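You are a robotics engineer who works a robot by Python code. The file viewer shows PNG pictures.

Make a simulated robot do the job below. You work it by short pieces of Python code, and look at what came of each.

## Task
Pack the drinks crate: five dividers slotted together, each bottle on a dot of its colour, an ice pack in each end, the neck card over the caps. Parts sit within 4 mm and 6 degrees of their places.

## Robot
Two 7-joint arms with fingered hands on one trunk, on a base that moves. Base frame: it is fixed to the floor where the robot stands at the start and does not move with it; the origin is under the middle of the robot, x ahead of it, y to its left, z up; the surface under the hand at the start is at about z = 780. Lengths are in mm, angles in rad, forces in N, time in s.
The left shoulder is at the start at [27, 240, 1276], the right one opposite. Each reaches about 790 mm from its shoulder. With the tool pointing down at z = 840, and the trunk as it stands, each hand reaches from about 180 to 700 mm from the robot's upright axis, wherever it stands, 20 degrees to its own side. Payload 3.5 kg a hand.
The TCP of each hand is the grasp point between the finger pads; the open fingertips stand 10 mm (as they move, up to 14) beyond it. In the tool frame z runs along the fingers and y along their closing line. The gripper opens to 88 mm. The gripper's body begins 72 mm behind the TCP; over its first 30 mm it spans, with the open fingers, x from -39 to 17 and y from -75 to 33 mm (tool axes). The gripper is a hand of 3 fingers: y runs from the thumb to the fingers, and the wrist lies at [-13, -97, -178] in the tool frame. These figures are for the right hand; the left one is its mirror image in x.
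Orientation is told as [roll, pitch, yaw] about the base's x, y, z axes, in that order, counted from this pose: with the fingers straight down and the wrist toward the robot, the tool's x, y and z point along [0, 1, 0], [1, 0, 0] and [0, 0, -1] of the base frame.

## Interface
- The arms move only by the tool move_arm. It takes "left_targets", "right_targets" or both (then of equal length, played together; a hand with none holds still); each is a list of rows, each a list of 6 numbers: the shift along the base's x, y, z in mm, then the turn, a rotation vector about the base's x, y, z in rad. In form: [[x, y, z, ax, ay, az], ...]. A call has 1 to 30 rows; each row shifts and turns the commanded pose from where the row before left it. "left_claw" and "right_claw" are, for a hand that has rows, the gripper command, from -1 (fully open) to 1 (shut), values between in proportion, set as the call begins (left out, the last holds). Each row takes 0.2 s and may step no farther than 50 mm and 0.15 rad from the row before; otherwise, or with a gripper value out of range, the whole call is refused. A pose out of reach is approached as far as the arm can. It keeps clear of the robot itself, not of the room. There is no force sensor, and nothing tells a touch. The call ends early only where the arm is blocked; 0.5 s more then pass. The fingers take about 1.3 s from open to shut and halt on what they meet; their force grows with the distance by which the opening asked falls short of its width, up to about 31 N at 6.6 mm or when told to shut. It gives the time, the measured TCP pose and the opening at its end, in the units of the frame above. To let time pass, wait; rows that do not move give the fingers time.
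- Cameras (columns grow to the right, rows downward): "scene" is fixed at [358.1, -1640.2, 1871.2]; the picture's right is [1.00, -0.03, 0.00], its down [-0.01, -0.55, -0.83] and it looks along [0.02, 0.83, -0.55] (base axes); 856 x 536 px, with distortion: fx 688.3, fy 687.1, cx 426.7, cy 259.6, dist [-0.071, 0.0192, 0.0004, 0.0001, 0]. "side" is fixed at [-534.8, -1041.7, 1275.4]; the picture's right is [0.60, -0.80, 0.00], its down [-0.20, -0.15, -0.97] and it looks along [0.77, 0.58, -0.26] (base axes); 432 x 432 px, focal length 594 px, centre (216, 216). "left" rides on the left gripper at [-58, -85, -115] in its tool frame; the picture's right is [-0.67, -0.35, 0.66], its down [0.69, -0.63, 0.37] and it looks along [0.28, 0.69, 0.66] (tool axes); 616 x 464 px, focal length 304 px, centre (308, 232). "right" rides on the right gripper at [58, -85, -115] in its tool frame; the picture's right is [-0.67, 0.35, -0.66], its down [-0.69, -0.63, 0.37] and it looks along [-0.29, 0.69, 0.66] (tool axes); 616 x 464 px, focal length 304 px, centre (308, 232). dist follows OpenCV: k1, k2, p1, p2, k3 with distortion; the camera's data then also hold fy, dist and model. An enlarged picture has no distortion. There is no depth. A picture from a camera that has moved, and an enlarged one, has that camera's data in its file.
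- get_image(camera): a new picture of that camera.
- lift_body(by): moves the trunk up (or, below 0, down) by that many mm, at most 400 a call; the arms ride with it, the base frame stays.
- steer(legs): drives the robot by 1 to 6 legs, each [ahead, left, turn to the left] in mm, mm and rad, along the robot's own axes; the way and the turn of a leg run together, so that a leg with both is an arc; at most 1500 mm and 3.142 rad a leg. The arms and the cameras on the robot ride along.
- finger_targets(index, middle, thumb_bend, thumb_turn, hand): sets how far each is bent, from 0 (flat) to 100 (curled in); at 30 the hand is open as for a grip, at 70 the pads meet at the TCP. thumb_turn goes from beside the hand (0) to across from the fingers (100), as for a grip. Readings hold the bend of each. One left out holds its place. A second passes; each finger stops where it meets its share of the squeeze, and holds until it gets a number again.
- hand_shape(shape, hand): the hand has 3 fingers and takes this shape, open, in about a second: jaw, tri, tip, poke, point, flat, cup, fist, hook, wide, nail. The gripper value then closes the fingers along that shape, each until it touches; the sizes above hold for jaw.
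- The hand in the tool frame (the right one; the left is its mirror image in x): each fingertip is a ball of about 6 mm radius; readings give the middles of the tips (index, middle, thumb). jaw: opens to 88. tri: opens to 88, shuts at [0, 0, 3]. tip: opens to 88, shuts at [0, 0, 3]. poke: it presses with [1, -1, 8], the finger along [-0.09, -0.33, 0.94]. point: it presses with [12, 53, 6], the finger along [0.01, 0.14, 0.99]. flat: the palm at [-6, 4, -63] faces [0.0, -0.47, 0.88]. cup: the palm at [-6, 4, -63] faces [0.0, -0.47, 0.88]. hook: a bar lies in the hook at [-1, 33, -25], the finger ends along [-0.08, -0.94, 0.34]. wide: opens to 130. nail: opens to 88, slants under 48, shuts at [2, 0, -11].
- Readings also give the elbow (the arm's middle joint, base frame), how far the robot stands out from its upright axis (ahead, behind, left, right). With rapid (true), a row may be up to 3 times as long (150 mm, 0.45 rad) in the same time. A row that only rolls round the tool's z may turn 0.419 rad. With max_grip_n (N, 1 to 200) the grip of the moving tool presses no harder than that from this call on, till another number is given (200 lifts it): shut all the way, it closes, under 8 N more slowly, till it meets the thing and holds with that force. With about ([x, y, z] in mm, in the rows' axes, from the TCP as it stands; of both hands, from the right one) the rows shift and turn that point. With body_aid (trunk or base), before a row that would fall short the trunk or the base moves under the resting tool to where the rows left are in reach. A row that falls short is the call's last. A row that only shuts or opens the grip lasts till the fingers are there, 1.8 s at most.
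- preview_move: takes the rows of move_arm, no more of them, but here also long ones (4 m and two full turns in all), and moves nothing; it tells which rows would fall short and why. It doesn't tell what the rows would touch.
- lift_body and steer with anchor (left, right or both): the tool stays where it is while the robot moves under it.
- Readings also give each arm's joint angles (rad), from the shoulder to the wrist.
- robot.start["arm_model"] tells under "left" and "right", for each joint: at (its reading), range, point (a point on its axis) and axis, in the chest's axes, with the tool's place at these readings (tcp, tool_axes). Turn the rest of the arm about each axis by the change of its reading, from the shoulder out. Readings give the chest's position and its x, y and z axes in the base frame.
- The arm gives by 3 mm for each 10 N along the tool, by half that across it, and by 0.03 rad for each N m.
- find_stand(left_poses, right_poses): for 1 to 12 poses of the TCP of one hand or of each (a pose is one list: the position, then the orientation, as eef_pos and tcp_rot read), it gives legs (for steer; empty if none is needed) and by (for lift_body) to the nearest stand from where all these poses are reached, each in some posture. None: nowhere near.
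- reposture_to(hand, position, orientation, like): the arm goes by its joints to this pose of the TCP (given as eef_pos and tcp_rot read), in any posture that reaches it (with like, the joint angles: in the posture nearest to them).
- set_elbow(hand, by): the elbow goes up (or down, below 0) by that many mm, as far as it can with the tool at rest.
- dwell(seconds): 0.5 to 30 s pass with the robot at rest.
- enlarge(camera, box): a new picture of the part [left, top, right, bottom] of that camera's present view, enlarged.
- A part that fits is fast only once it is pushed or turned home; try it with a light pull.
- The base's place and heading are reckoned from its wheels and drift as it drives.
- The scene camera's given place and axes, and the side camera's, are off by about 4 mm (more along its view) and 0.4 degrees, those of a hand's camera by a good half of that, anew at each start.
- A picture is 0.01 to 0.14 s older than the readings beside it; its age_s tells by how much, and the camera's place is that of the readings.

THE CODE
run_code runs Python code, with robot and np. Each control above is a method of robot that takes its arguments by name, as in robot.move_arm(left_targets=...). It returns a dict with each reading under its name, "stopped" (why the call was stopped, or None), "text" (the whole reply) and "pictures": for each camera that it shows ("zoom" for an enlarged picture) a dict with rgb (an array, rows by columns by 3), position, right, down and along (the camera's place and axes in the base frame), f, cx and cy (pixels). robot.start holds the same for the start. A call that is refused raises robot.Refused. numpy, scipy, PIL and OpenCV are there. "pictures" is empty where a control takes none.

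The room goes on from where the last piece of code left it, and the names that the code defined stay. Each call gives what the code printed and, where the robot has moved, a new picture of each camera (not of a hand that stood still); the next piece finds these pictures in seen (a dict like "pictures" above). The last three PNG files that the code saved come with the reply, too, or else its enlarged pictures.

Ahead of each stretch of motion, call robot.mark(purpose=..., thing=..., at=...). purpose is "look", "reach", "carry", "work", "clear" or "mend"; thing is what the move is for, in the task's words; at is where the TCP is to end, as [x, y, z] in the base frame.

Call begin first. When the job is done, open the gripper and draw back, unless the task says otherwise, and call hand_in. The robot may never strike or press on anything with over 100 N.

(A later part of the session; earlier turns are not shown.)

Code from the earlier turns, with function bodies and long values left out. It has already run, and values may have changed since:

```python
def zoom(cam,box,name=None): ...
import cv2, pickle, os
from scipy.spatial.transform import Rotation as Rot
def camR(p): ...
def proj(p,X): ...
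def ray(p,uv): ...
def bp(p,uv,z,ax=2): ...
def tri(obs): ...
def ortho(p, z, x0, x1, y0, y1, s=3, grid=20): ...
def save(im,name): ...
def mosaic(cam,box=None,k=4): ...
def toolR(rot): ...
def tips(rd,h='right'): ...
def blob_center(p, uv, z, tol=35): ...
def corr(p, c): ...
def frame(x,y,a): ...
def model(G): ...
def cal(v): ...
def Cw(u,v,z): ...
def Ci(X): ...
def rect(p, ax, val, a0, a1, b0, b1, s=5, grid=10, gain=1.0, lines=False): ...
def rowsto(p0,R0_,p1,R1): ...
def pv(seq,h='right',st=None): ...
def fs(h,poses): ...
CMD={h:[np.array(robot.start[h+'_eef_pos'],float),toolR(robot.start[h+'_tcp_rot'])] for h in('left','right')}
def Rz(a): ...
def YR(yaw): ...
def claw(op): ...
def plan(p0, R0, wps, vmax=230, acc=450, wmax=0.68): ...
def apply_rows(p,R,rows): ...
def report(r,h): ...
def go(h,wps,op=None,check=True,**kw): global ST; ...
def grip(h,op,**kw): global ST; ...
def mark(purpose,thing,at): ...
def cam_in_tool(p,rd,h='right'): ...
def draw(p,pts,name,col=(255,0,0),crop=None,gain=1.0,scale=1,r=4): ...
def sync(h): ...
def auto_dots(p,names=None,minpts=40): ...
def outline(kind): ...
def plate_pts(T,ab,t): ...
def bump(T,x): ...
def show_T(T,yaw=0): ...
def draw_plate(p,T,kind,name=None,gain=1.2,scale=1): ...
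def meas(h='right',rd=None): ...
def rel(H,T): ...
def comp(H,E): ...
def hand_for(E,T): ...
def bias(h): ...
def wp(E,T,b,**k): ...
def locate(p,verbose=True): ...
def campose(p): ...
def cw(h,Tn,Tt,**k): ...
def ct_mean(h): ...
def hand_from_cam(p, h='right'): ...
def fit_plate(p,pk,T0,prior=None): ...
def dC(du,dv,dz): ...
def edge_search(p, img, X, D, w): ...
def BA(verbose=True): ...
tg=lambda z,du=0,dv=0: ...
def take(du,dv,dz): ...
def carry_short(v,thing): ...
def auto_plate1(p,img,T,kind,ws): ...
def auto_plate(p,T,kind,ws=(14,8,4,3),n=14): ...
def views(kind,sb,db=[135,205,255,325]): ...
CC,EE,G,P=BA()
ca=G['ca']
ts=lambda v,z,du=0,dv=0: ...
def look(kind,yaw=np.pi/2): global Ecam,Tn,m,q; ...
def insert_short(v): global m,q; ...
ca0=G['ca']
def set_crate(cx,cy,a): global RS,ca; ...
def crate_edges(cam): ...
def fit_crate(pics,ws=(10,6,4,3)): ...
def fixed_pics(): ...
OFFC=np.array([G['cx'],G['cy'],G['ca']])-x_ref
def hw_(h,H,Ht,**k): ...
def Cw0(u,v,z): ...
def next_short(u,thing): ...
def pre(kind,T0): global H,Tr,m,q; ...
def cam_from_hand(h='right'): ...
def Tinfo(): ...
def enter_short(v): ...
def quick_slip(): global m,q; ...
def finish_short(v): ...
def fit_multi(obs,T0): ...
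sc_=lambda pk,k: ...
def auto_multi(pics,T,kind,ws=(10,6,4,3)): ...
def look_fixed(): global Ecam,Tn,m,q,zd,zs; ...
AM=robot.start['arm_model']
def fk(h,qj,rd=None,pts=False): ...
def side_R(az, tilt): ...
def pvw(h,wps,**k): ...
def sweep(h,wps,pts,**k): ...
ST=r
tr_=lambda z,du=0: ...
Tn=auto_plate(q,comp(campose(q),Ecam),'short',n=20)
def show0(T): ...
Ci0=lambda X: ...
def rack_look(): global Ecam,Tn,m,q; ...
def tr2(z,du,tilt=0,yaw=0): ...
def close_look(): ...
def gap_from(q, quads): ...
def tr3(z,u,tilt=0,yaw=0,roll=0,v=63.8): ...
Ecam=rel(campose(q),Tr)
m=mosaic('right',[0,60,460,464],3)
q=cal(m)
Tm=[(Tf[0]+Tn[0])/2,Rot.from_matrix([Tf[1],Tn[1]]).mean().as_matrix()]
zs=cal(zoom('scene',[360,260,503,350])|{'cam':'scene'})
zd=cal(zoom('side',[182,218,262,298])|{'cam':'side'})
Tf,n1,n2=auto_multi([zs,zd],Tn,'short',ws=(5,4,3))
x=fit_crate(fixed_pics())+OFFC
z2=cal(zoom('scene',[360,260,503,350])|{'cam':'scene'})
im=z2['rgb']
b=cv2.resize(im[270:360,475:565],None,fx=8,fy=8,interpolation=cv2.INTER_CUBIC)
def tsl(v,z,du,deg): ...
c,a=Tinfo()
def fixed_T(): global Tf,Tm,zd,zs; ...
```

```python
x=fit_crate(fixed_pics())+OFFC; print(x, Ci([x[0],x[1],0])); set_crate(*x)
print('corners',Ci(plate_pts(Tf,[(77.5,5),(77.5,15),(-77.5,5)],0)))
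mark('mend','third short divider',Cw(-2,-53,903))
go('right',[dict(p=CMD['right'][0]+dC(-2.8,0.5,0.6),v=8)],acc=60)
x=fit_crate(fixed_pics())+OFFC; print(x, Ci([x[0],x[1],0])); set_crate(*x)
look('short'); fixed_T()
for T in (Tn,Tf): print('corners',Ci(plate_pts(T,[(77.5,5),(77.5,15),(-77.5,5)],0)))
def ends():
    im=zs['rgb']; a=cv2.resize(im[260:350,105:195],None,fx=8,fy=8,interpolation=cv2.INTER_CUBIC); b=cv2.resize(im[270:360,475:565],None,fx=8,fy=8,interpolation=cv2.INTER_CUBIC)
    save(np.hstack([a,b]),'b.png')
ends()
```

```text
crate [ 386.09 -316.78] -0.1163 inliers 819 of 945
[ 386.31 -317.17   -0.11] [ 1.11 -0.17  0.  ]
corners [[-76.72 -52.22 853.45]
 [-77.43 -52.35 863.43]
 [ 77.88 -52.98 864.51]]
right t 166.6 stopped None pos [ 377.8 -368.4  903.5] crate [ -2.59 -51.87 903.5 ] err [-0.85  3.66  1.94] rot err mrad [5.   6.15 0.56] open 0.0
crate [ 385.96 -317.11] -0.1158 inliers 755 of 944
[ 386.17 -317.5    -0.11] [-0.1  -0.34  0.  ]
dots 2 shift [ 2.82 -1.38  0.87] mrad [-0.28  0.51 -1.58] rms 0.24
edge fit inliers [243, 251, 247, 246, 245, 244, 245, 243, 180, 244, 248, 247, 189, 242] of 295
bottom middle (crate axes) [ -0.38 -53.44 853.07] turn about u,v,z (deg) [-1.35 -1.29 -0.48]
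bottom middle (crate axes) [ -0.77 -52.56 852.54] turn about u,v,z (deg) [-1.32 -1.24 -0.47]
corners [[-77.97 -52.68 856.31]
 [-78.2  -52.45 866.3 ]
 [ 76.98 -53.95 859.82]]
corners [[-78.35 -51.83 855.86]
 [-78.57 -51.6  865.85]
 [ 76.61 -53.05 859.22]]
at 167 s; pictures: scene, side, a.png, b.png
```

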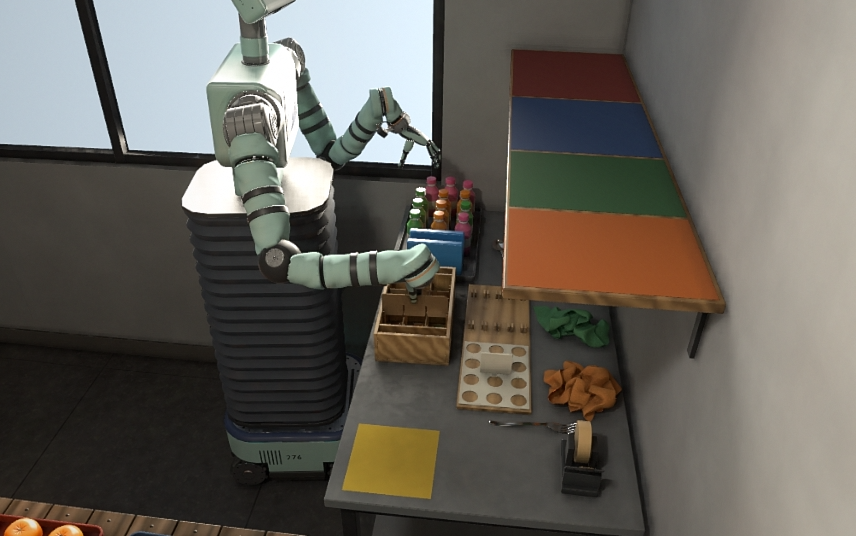

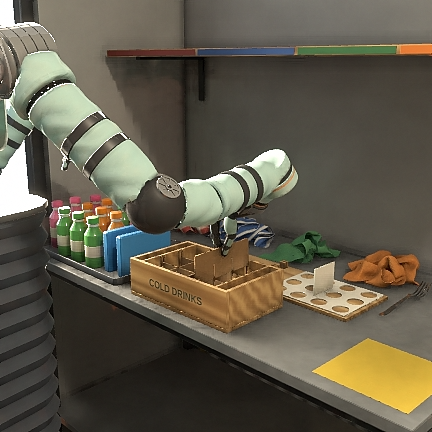

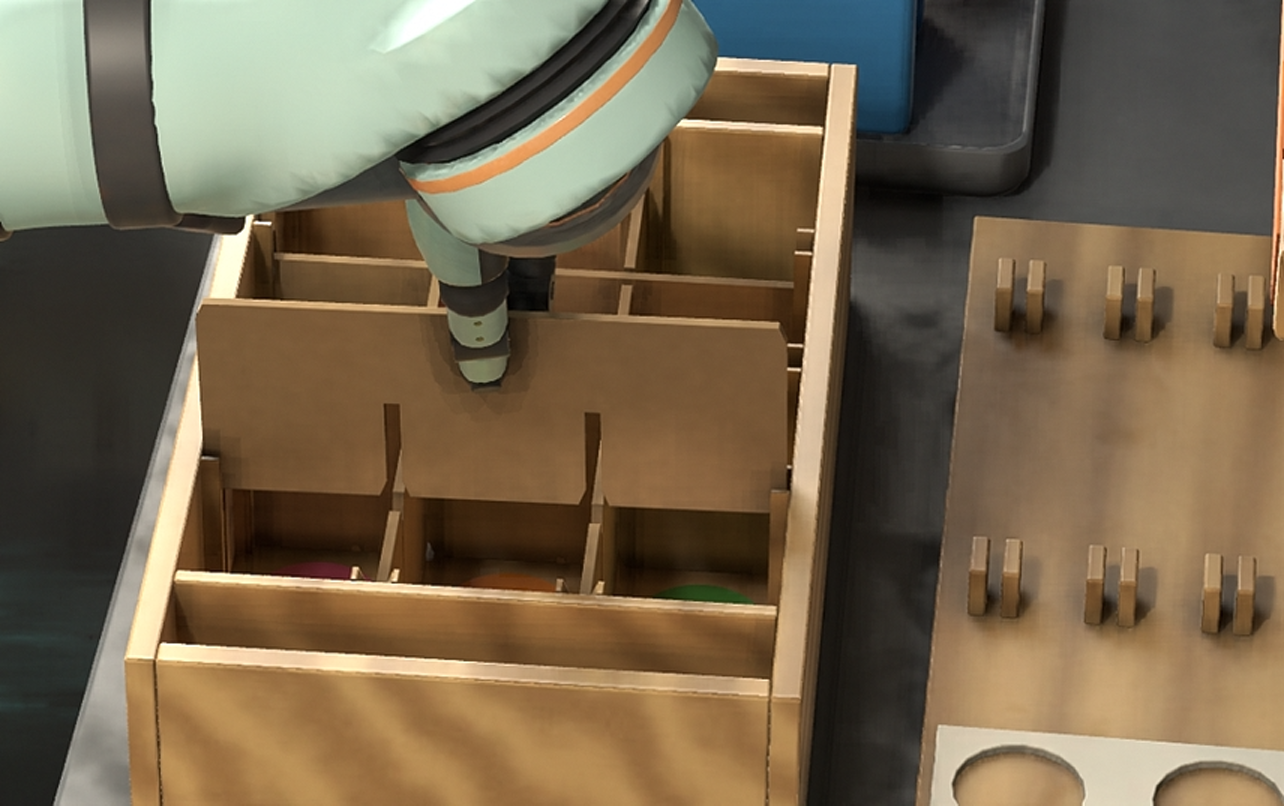

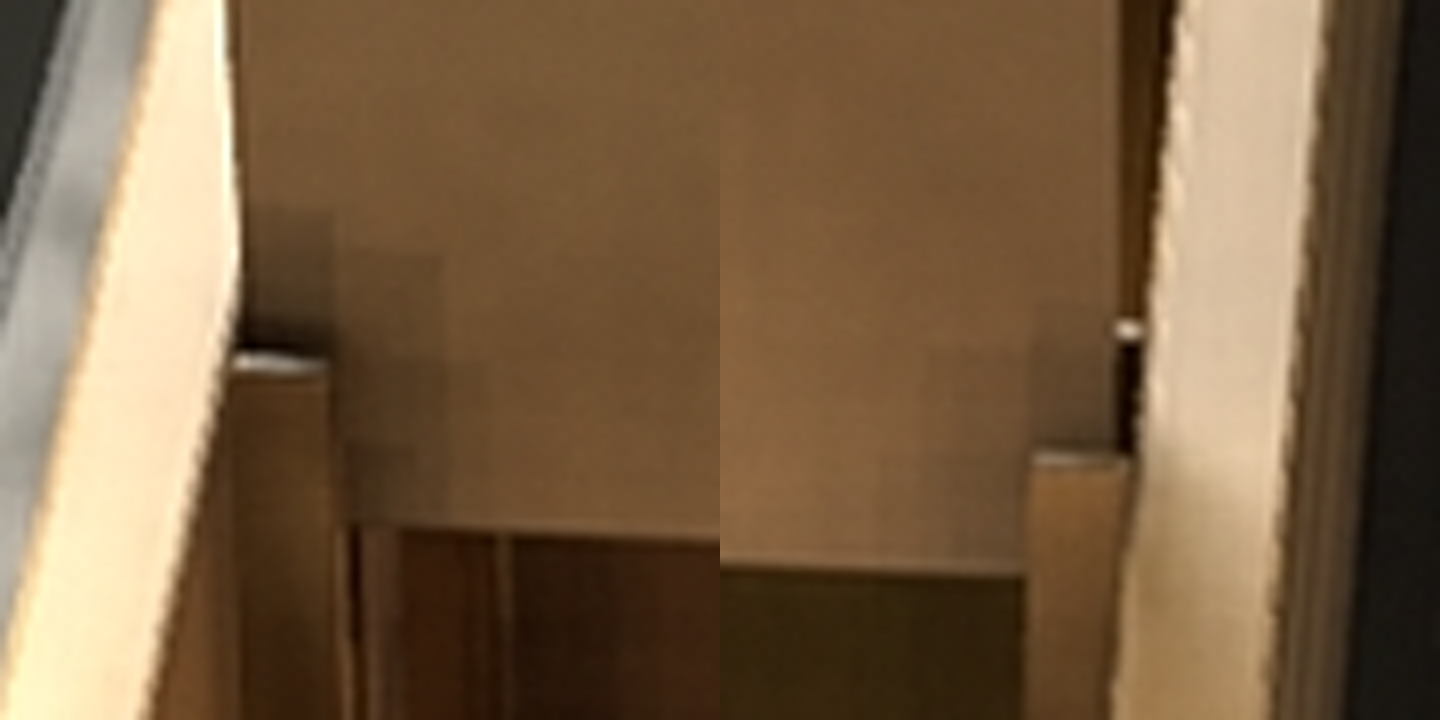

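```python
mark('carry','third short divider',Cw(0,-53,840))
go('right',[cw('right',Tm,ts(-53,852,-0.1,0),v=12,r=0.5),cw('right',Tm,ts(-53,843,-0.1,0),v=14)],acc=80)
look('short'); fixed_T()
for T in (Tn,Tf): print('corners',Ci(plate_pts(T,[(77.5,5),(-77.5,5)],0)))
```

```text
right t 168.5 stopped None pos [ 379.  -370.   892.7] crate [ -1.14 -52.98 892.7 ] err [-1.09  3.37  1.  ] rot err mrad [ 1.55  5.45 -3.78] open 0.0
dots 2 shift [-0.04 -1.6   1.46] mrad [ 0.9  -0.34 -1.54] rms 0.4
edge fit inliers [235, 234, 236, 101, 233, 236, 235, 197, 110, 236, 234, 235, 193, 233] of 295
bottom middle (crate axes) [ -0.6  -53.25 843.91] turn about u,v,z (deg) [ 0.83  0.11 -0.44]
bottom middle (crate axes) [ -1.02 -52.53 843.42] turn about u,v,z (deg) [ 0.62  0.24 -0.47]
corners [[-78.09 -52.74 849.06]
 [ 76.9  -53.92 848.76]]
corners [[-78.5  -51.95 848.76]
 [ 76.5  -53.22 848.09]]
at 169 s; pictures: scene, right, side, a.png
```

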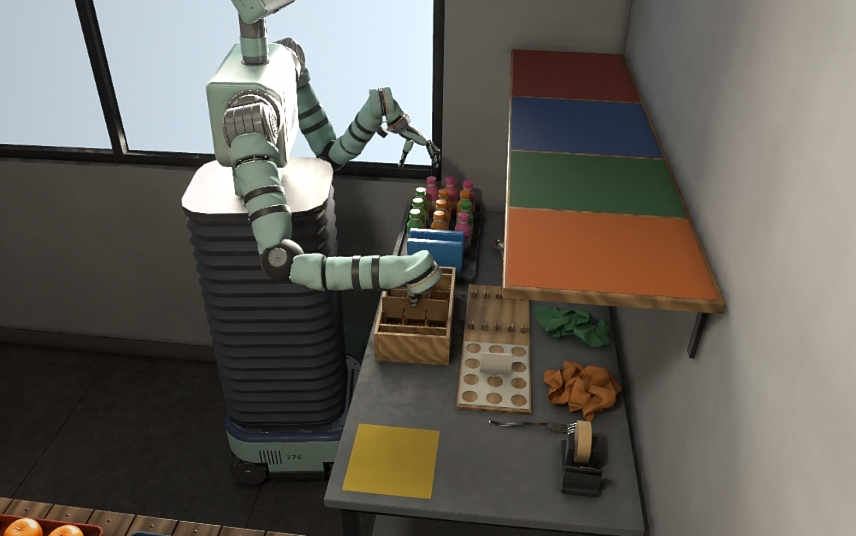

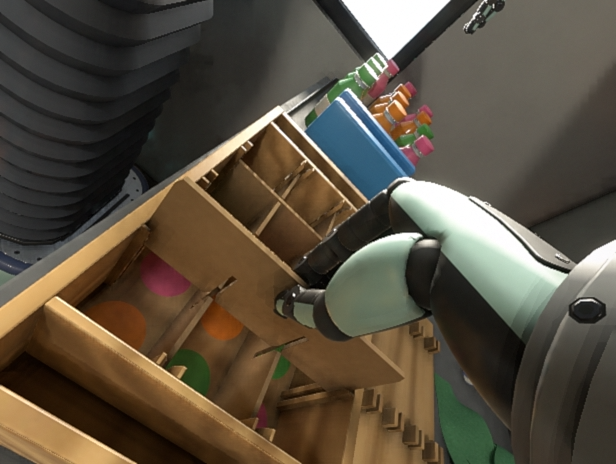

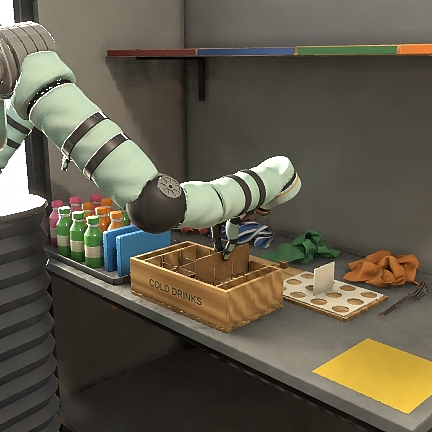

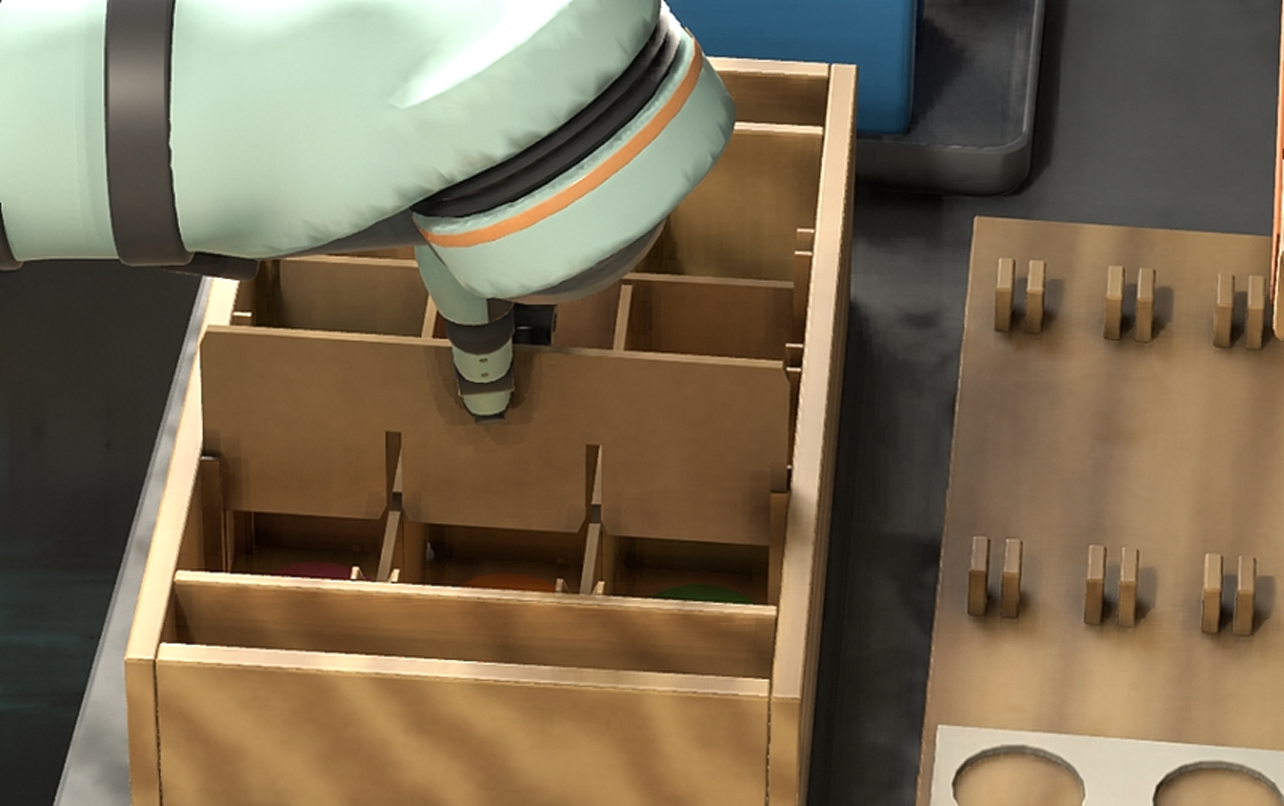

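```python
Tn=bump(Tm,np.r_[dC(0.2,0,0),0,0,0])
ok=finish_short(-53); print(ok)
zs=cal(zoom('scene',[360,260,503,350])|{'cam':'scene'}); save(cv2.resize(zs['rgb'],None,fx=1.5,fy=1.5,interpolation=cv2.INTER_CUBIC),'b.png')
```

```text
top edge shift near/far [0.0, 0.2] z err 1.0
right t 169.2 stopped None pos [ 379.1 -367.5  884.4] crate [ -1.33 -50.48 884.4 ] err [-1.64  5.34  0.33] rot err mrad [ 5.58  9.04 -1.68] open 0.0
top edge shift near/far [2.9, -0.9] z err 0.3
NOT FREE
False
at 169 s; pictures: scene, right, side, a.png, b.png
```

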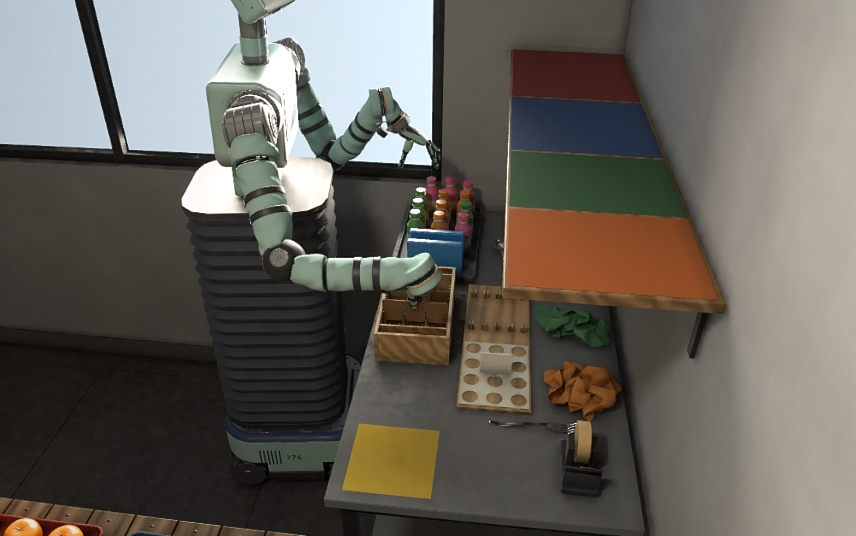

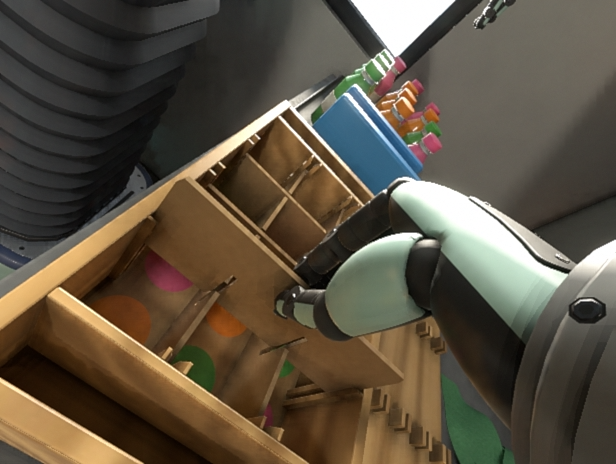

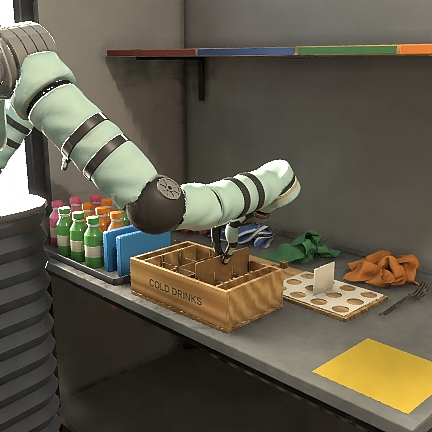

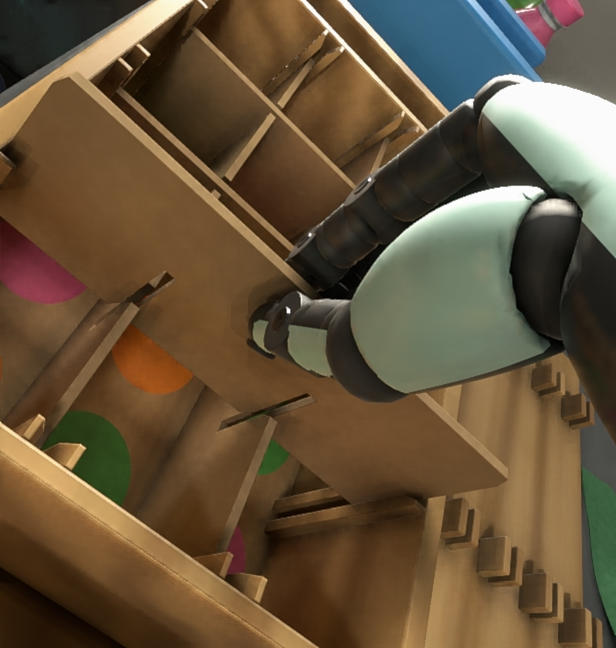

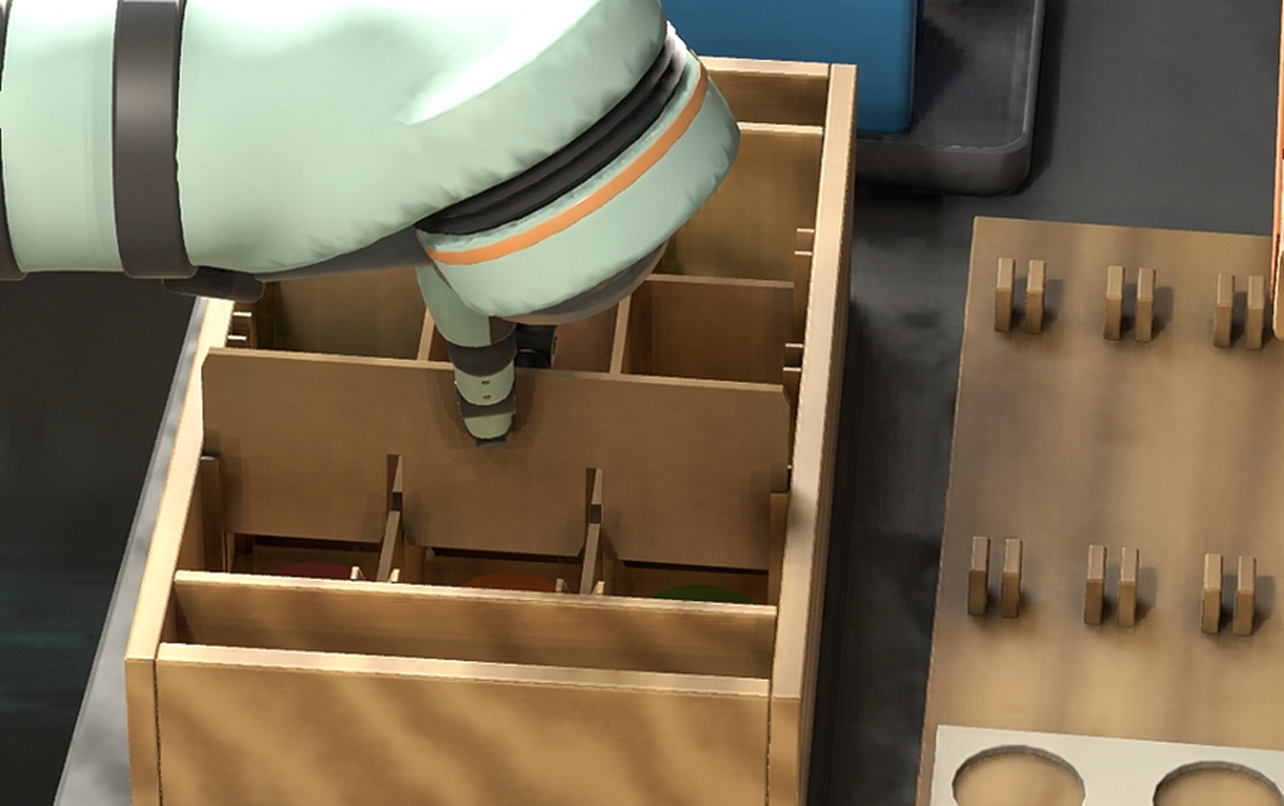

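```python
def look2():
    global q,Tn,Ecam,m
    m=mosaic('right',[0,60,460,464],3); q=cal(m)
    if len(auto_dots(q))>0: q=locate(m)
    Tn=auto_plate(q,comp(campose(q),Ecam),'short'); Ecam=rel(campose(q),Tn); show_T(Tn,np.pi/2)
look2(); fixed_T(); draw_plate(q,Tn,'short','b.png')
for T in (Tn,Tf): print('corners',Ci(plate_pts(T,[(77.5,5),(-77.5,5)],0)))
```

```text
dots 2 shift [ 1.73 -1.73  0.79] mrad [ 0.29  0.03 -2.3 ] rms 0.36
edge fit inliers [227, 229, 231, 124, 229, 230, 230, 197, 79, 230, 96, 229, 189, 232] of 295
bottom middle (crate axes) [ -0.57 -53.35 836.27] turn about u,v,z (deg) [ 0.44  0.41 -0.29]
bottom middle (crate axes) [ -1.07 -53.28 836.  ] turn about u,v,z (deg) [0.33 0.96 0.47]
corners [[-78.04 -52.99 841.82]
 [ 76.96 -53.78 840.72]]
corners [[-78.47 -53.95 842.29]
 [ 76.5  -52.67 839.7 ]]
at 169 s; pictures: a.png, b.png
```

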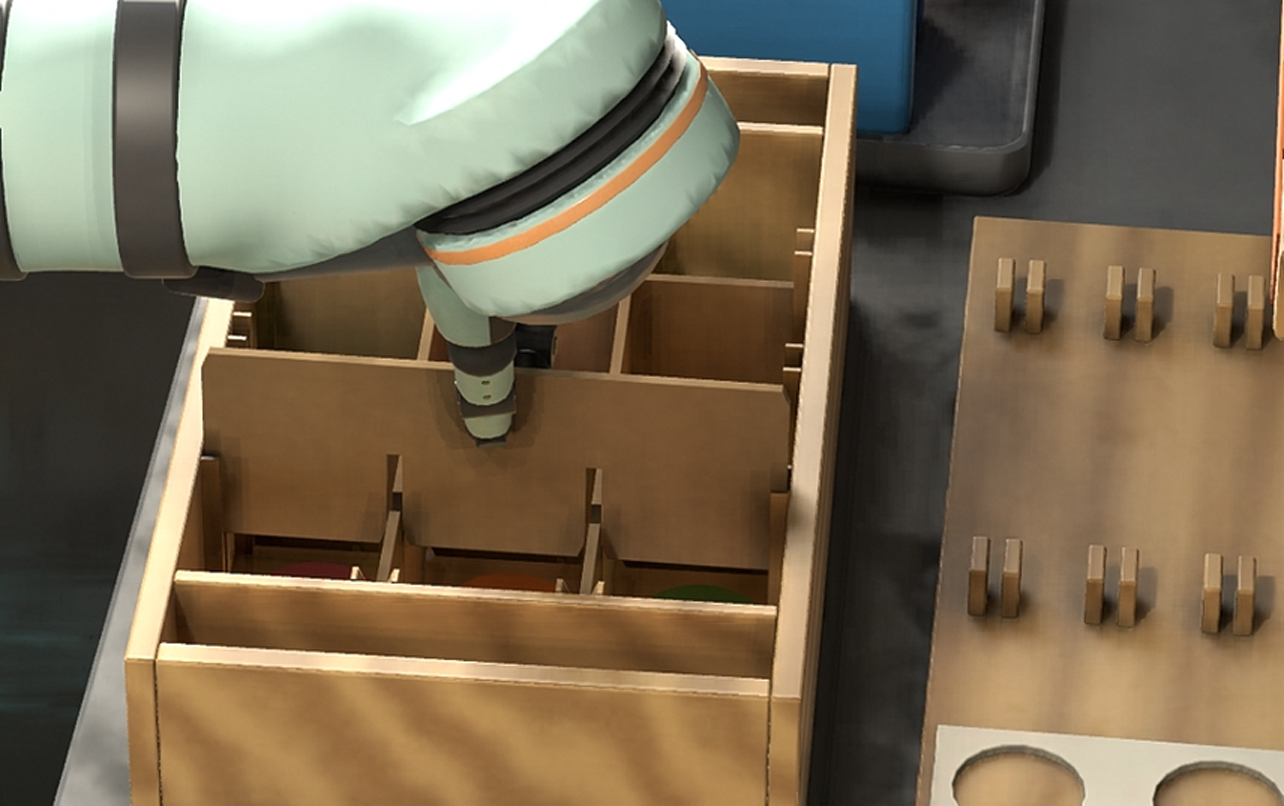

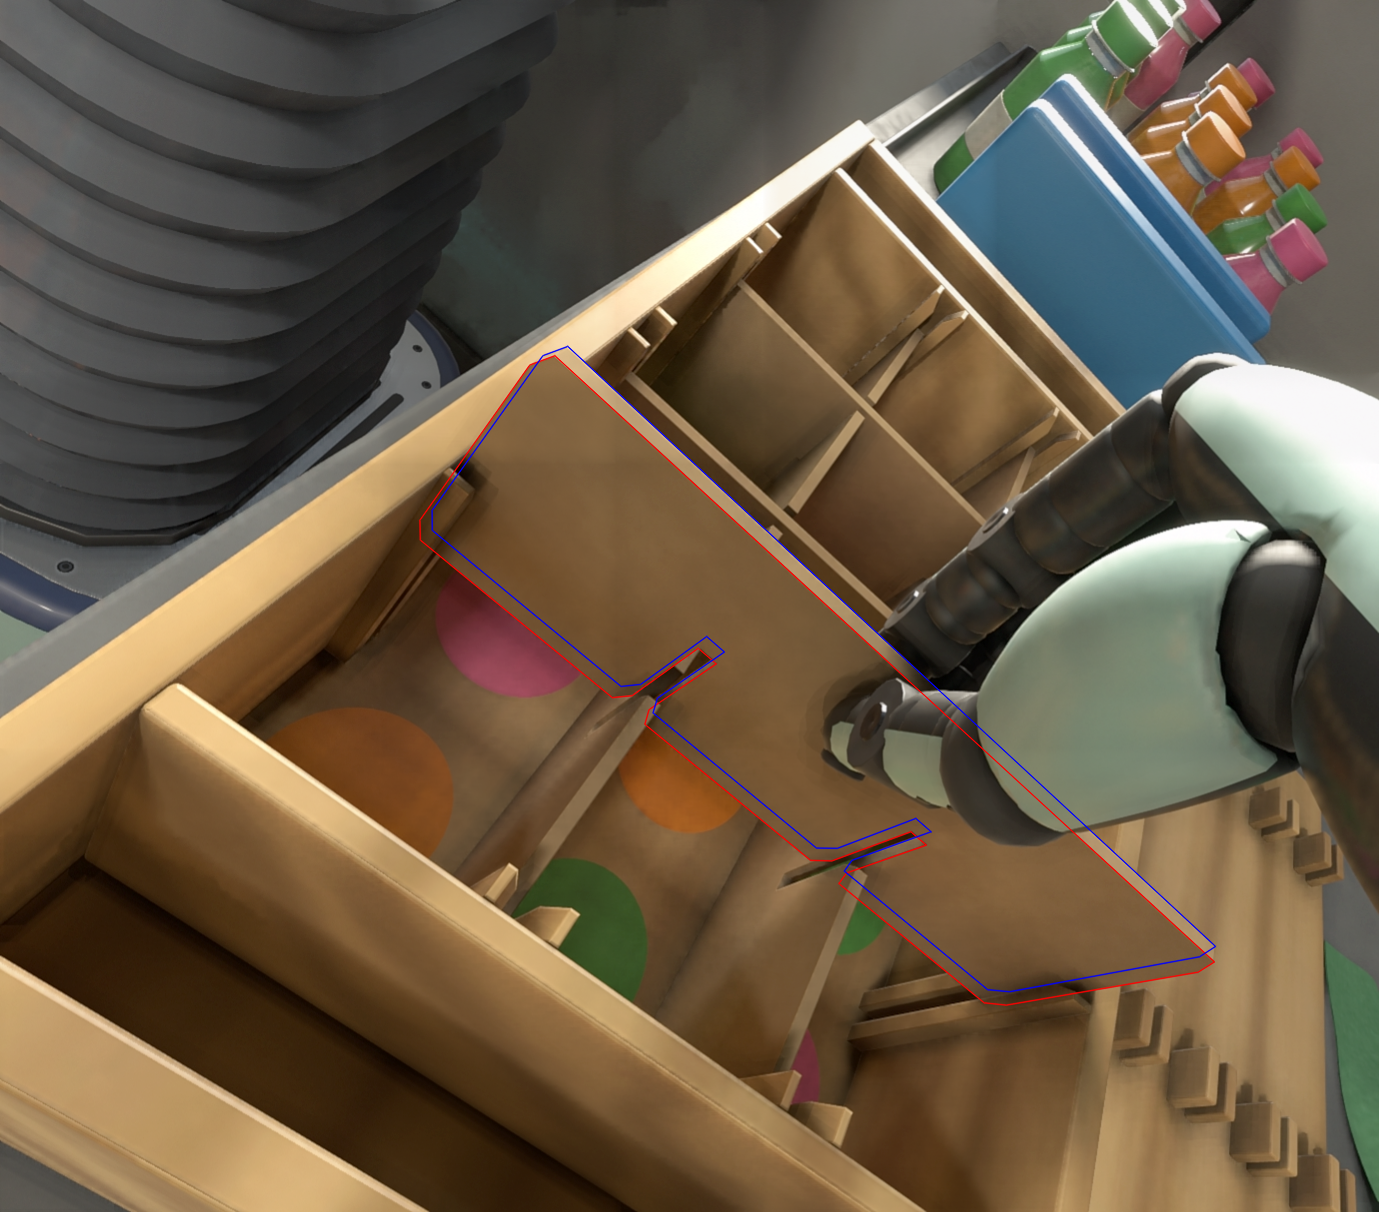

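```python
go('right',[cw('right',Tn,ts(-53.1,822,-0.1,0),v=35,r=1),cw('right',Tn,ts(-53.1,811,-0.1,0),v=18)],acc=120)
look2(); draw_plate(q,Tn,'short','b.png')
```

```text
right t 170.9 stopped None pos [ 380.5 -369.5  859.9] crate [  0.29 -52.31 859.9 ] err [-0.45  2.74  1.07] rot err mrad [ 0.03  5.58 -0.78] open 0.0
edge fit inliers [172, 168, 185, 119, 167, 186, 170, 185, 85, 184, 184, 95, 168, 97] of 295
bottom middle (crate axes) [ -2.72 -55.4  813.53] turn about u,v,z (deg) [ 0.72 -0.04  0.17]
at 171 s; pictures: scene, right, side, b.png
```

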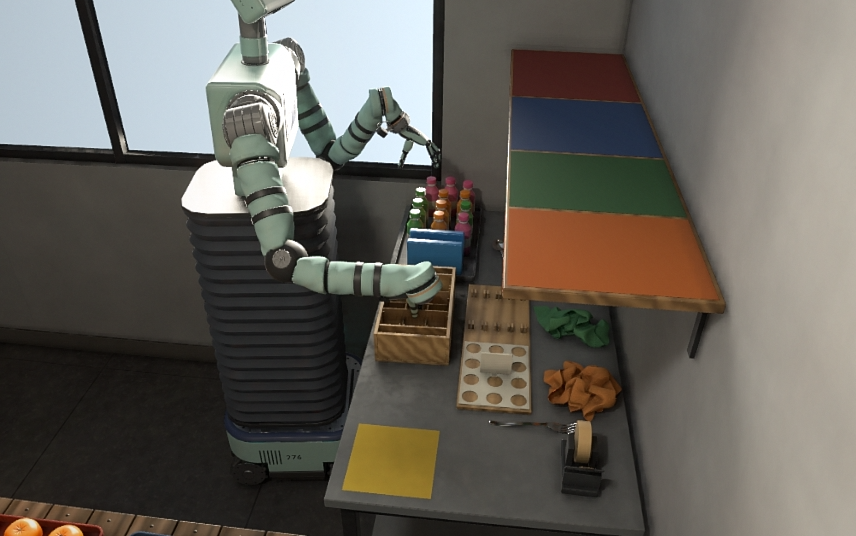

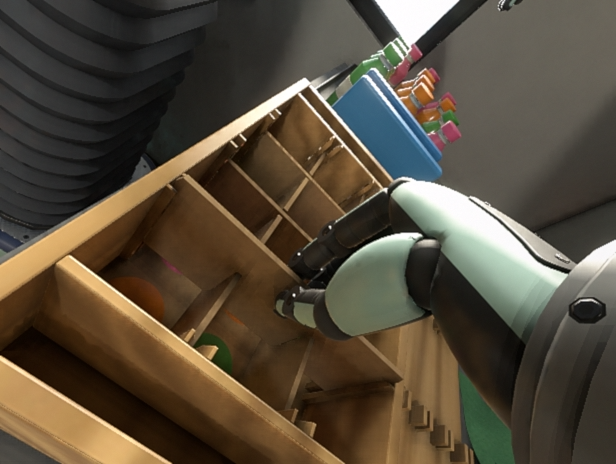

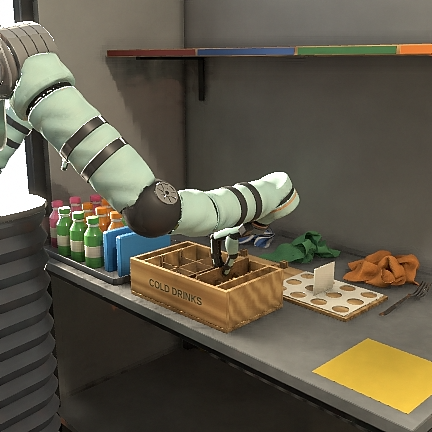

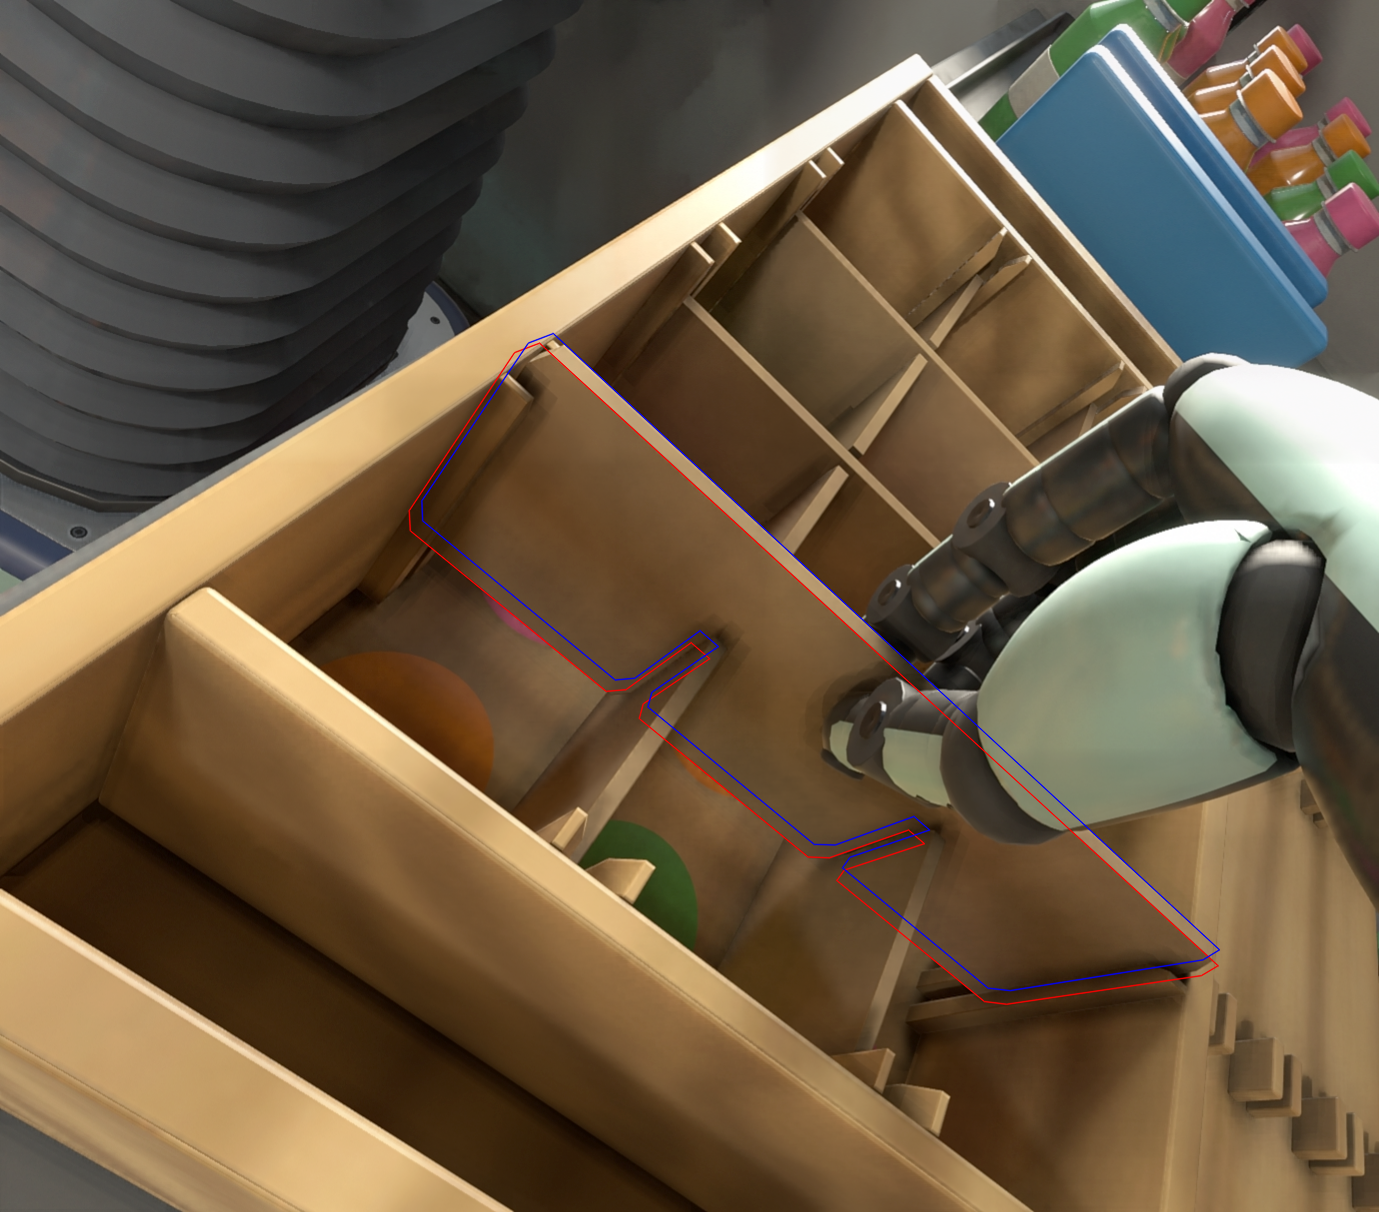

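```python
go('right',[dict(p=CMD['right'][0]+[0,0,-22.6],v=35)],acc=120)
m=mosaic('right',[0,60,460,464],3); q=cal(m); draw_plate(q,ts(-53,789.3),'short','a.png',gain=1.4)
```

```text
right t 172.4 stopped None pos [ 379.1 -367.2  838.8] crate [ -1.36 -50.18 838.8 ] err [-1.85  5.04  2.57] rot err mrad [0.12 6.57 0.3 ] open 0.0
at 172 s; pictures: scene, right, side, a.png
```

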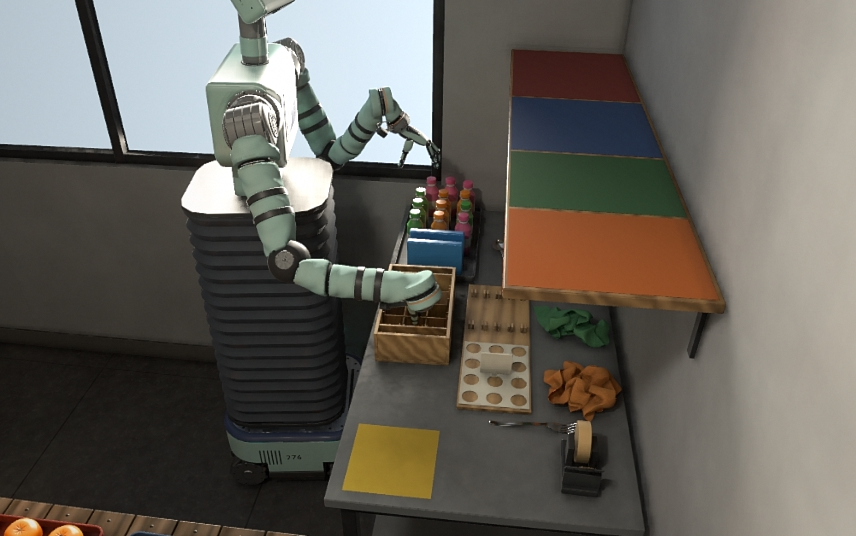

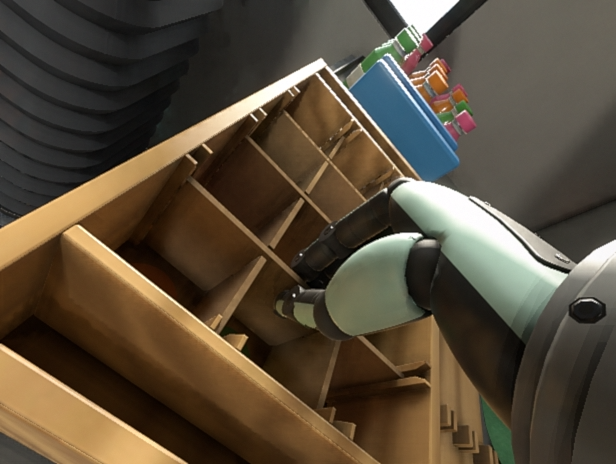

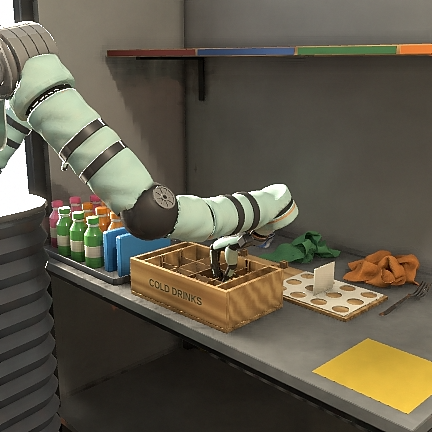

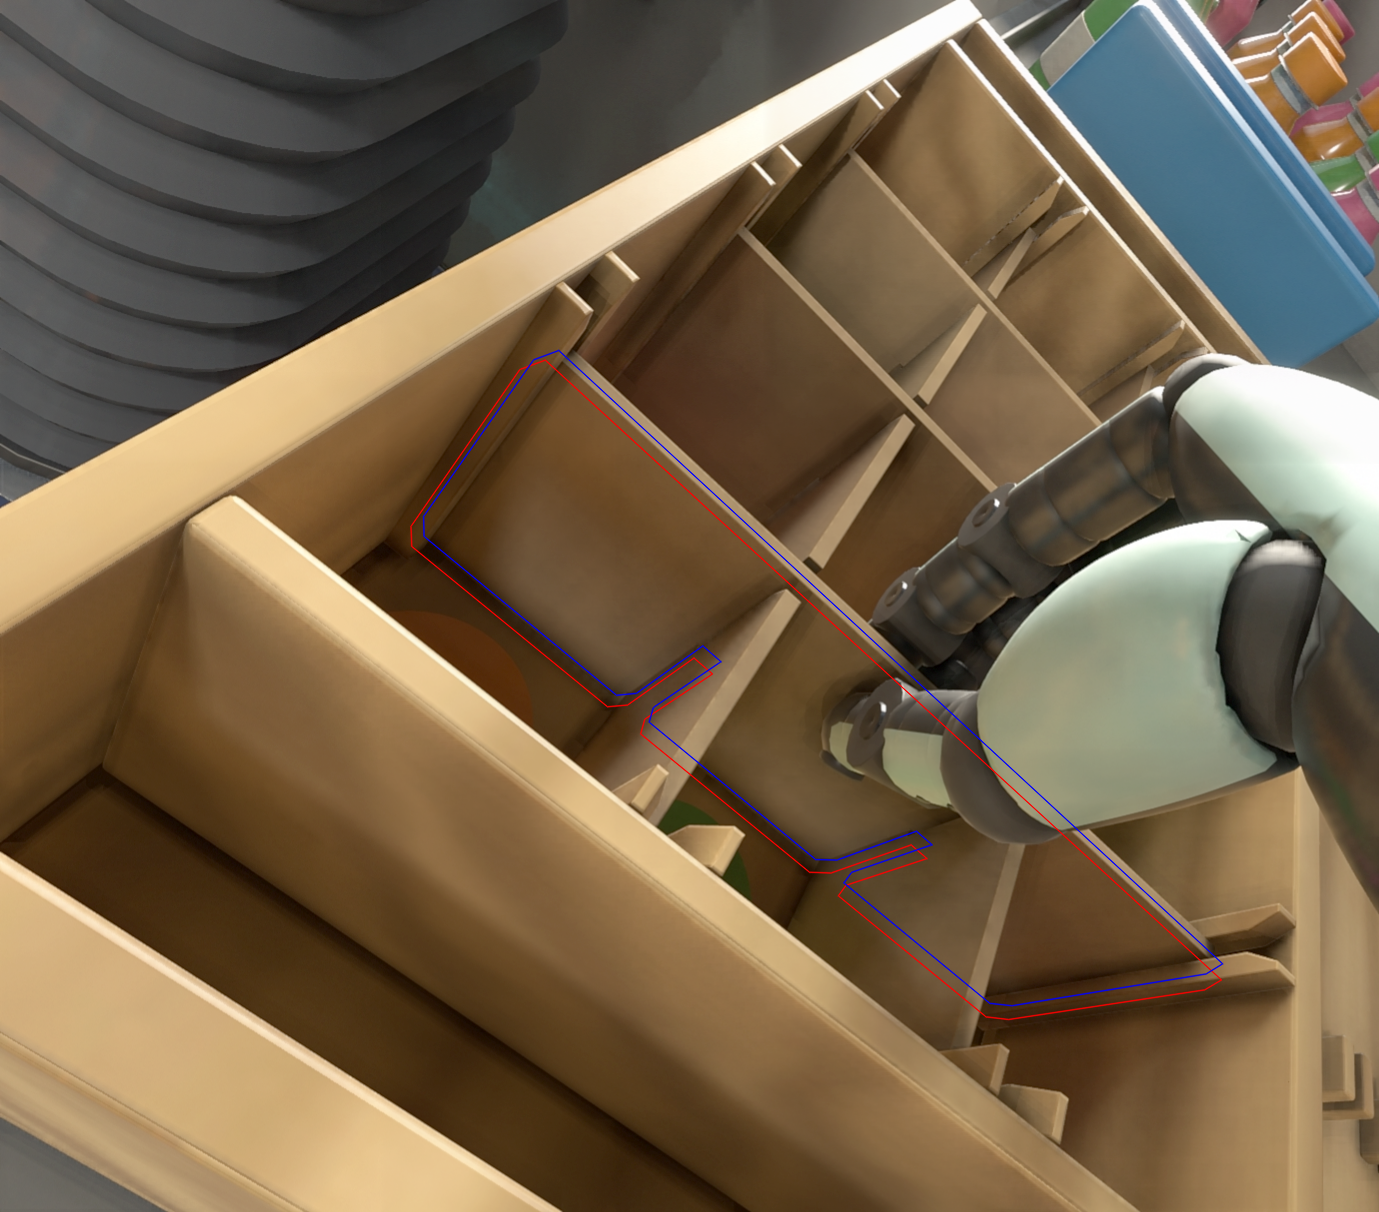

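```python
print(ST['text'])
LP=[]
for n,yw in (('b30',0.35),('b32',0.2),('b00',-0.9),('b02',-0.9)):
    LP.append([*P[n][:2],902,0,0,yw])
LP.append([*P['b30'][:2],1045,0,0,0.35])
for n in ('d00','d30','d32'):
    LP.append([*P[n][:2],906,0,0,-0.9])
LP.append([*P['d30'][:2],1045,0,0,-0.9])
LP.append([*Cw(0,-121.5,890),0,0,ca-np.pi/2]); LP.append([*Cw(0,-121.5,1030),0,0,ca-np.pi/2]); LP.append([440,-45,885,0,0,ca0-np.pi/2])
RP=[[558.6,-506,840,0,0,ca0+np.pi/2],[558.6,-506,980,0,0,ca0+np.pi/2],[*Cw(0,0,940),0,0,ca+np.pi/2]]
f=lambda L:[[float(x) for x in r] for r in L]
print(robot.find_stand(left_poses=f(LP),right_poses=f(RP))['text'])
print(robot.find_stand(left_poses=f(LP))['text'])
print(AM['left'])
```

```text
time: 172.4
left_eef_pos: [399.1, 68.9, 1030.9]
left_tcp_rot: [0.002, 0.002, 0.001]
left_opening: 87.5
left_shape: jaw
left_bend: [30.0, 30.0, 30.0, 97.0]
left_fingertips: [[-5.0, 49.0, 2.6], [9.0, 50.5, 2.8], [0.3, -50.7, 0.8]]
left_joint angles: [0.375, -0.052, -0.436, 2.183, 0.744, -2.499, 1.403]
left_elbow: [143.1, 202.9, 998.4]
right_eef_pos: [379.1, -367.2, 838.8]
right_tcp_rot: [0.047, -0.077, 1.477]
right_opening: 0.0
right_shape: jaw
right_bend: [71.0, 71.0, 70.0, 100.0]
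right_fingertips: [[4.2, 4.4, 3.4], [-8.6, 3.8, 2.9], [-0.4, -6.2, 2.1]]
right_joint angles: [0.234, 0.672, -0.002, 1.244, 2.009, -1.93, -0.988]
right_elbow: [108.2, -423.8, 1050.9]
right joints allow a turn about the tool's z of: [2.793, -2.967]
trunk travel left (down, up): [-350.0, 105.0]
robot x, y, heading: [0.5, -1.1, 0.0]
stands out: [462.0, 230.0, 300.0, 535.0]
chest position: [-18.5, -3.3, 1274.3]
chest axes: [[0.9995, 0.0, -0.0319], [0.0001, 1.0, 0.0016], [0.0319, -0.0016, 0.9995]]
legs: [[0.0, -300.0, 0.0], [0.0, 0.0, 0.262]]
by: -200.0
legs: [[75.0, -300.0, 0.0]]
by: 0.0
{'at': [0.37542, -0.05027, -0.43738, 2.18288, 0.74246, -2.49565, 1.40377], 'range': [[-1.15192, 2.96706], [-0.40143, 2.56563], [-2.56563, 2.56563], [0.03491, 2.51327], [-2.86234, 2.86234], [-2.86234, 2.86234], [-3.00197, 3.00197]], 'point': [[38.3, 174.8, 0.9], [45.6, 241.8, 2.1], [76.8, 235.4, -82.4], [172.5, 205.5, -270.1], [234.6, 160.2, -212.7], [321.6, 85.7, -55.6], [356.1, 85.6, -98.4]], 'axis': [[0.0003, -0.9558, -0.2942], [0.9299, -0.1079, 0.3517], [-0.3457, 0.0709, 0.9357], [-0.5079, -0.8526, -0.1231], [-0.4471, 0.383, -0.8083], [-0.9787, -0.1442, -0.1458], [-0.6273, 0.0014, 0.7788]], 'slides': [False, False, False, False, False, False, False], 'tcp': [424.1, 72.7, -230.2], 'tool_axes': [[0.0, 1.0, -0.0018], [0.9995, 0.0, 0.0322], [0.0322, -0.0018, -0.9995]]}
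at 172 s; pictures: scene, side
```

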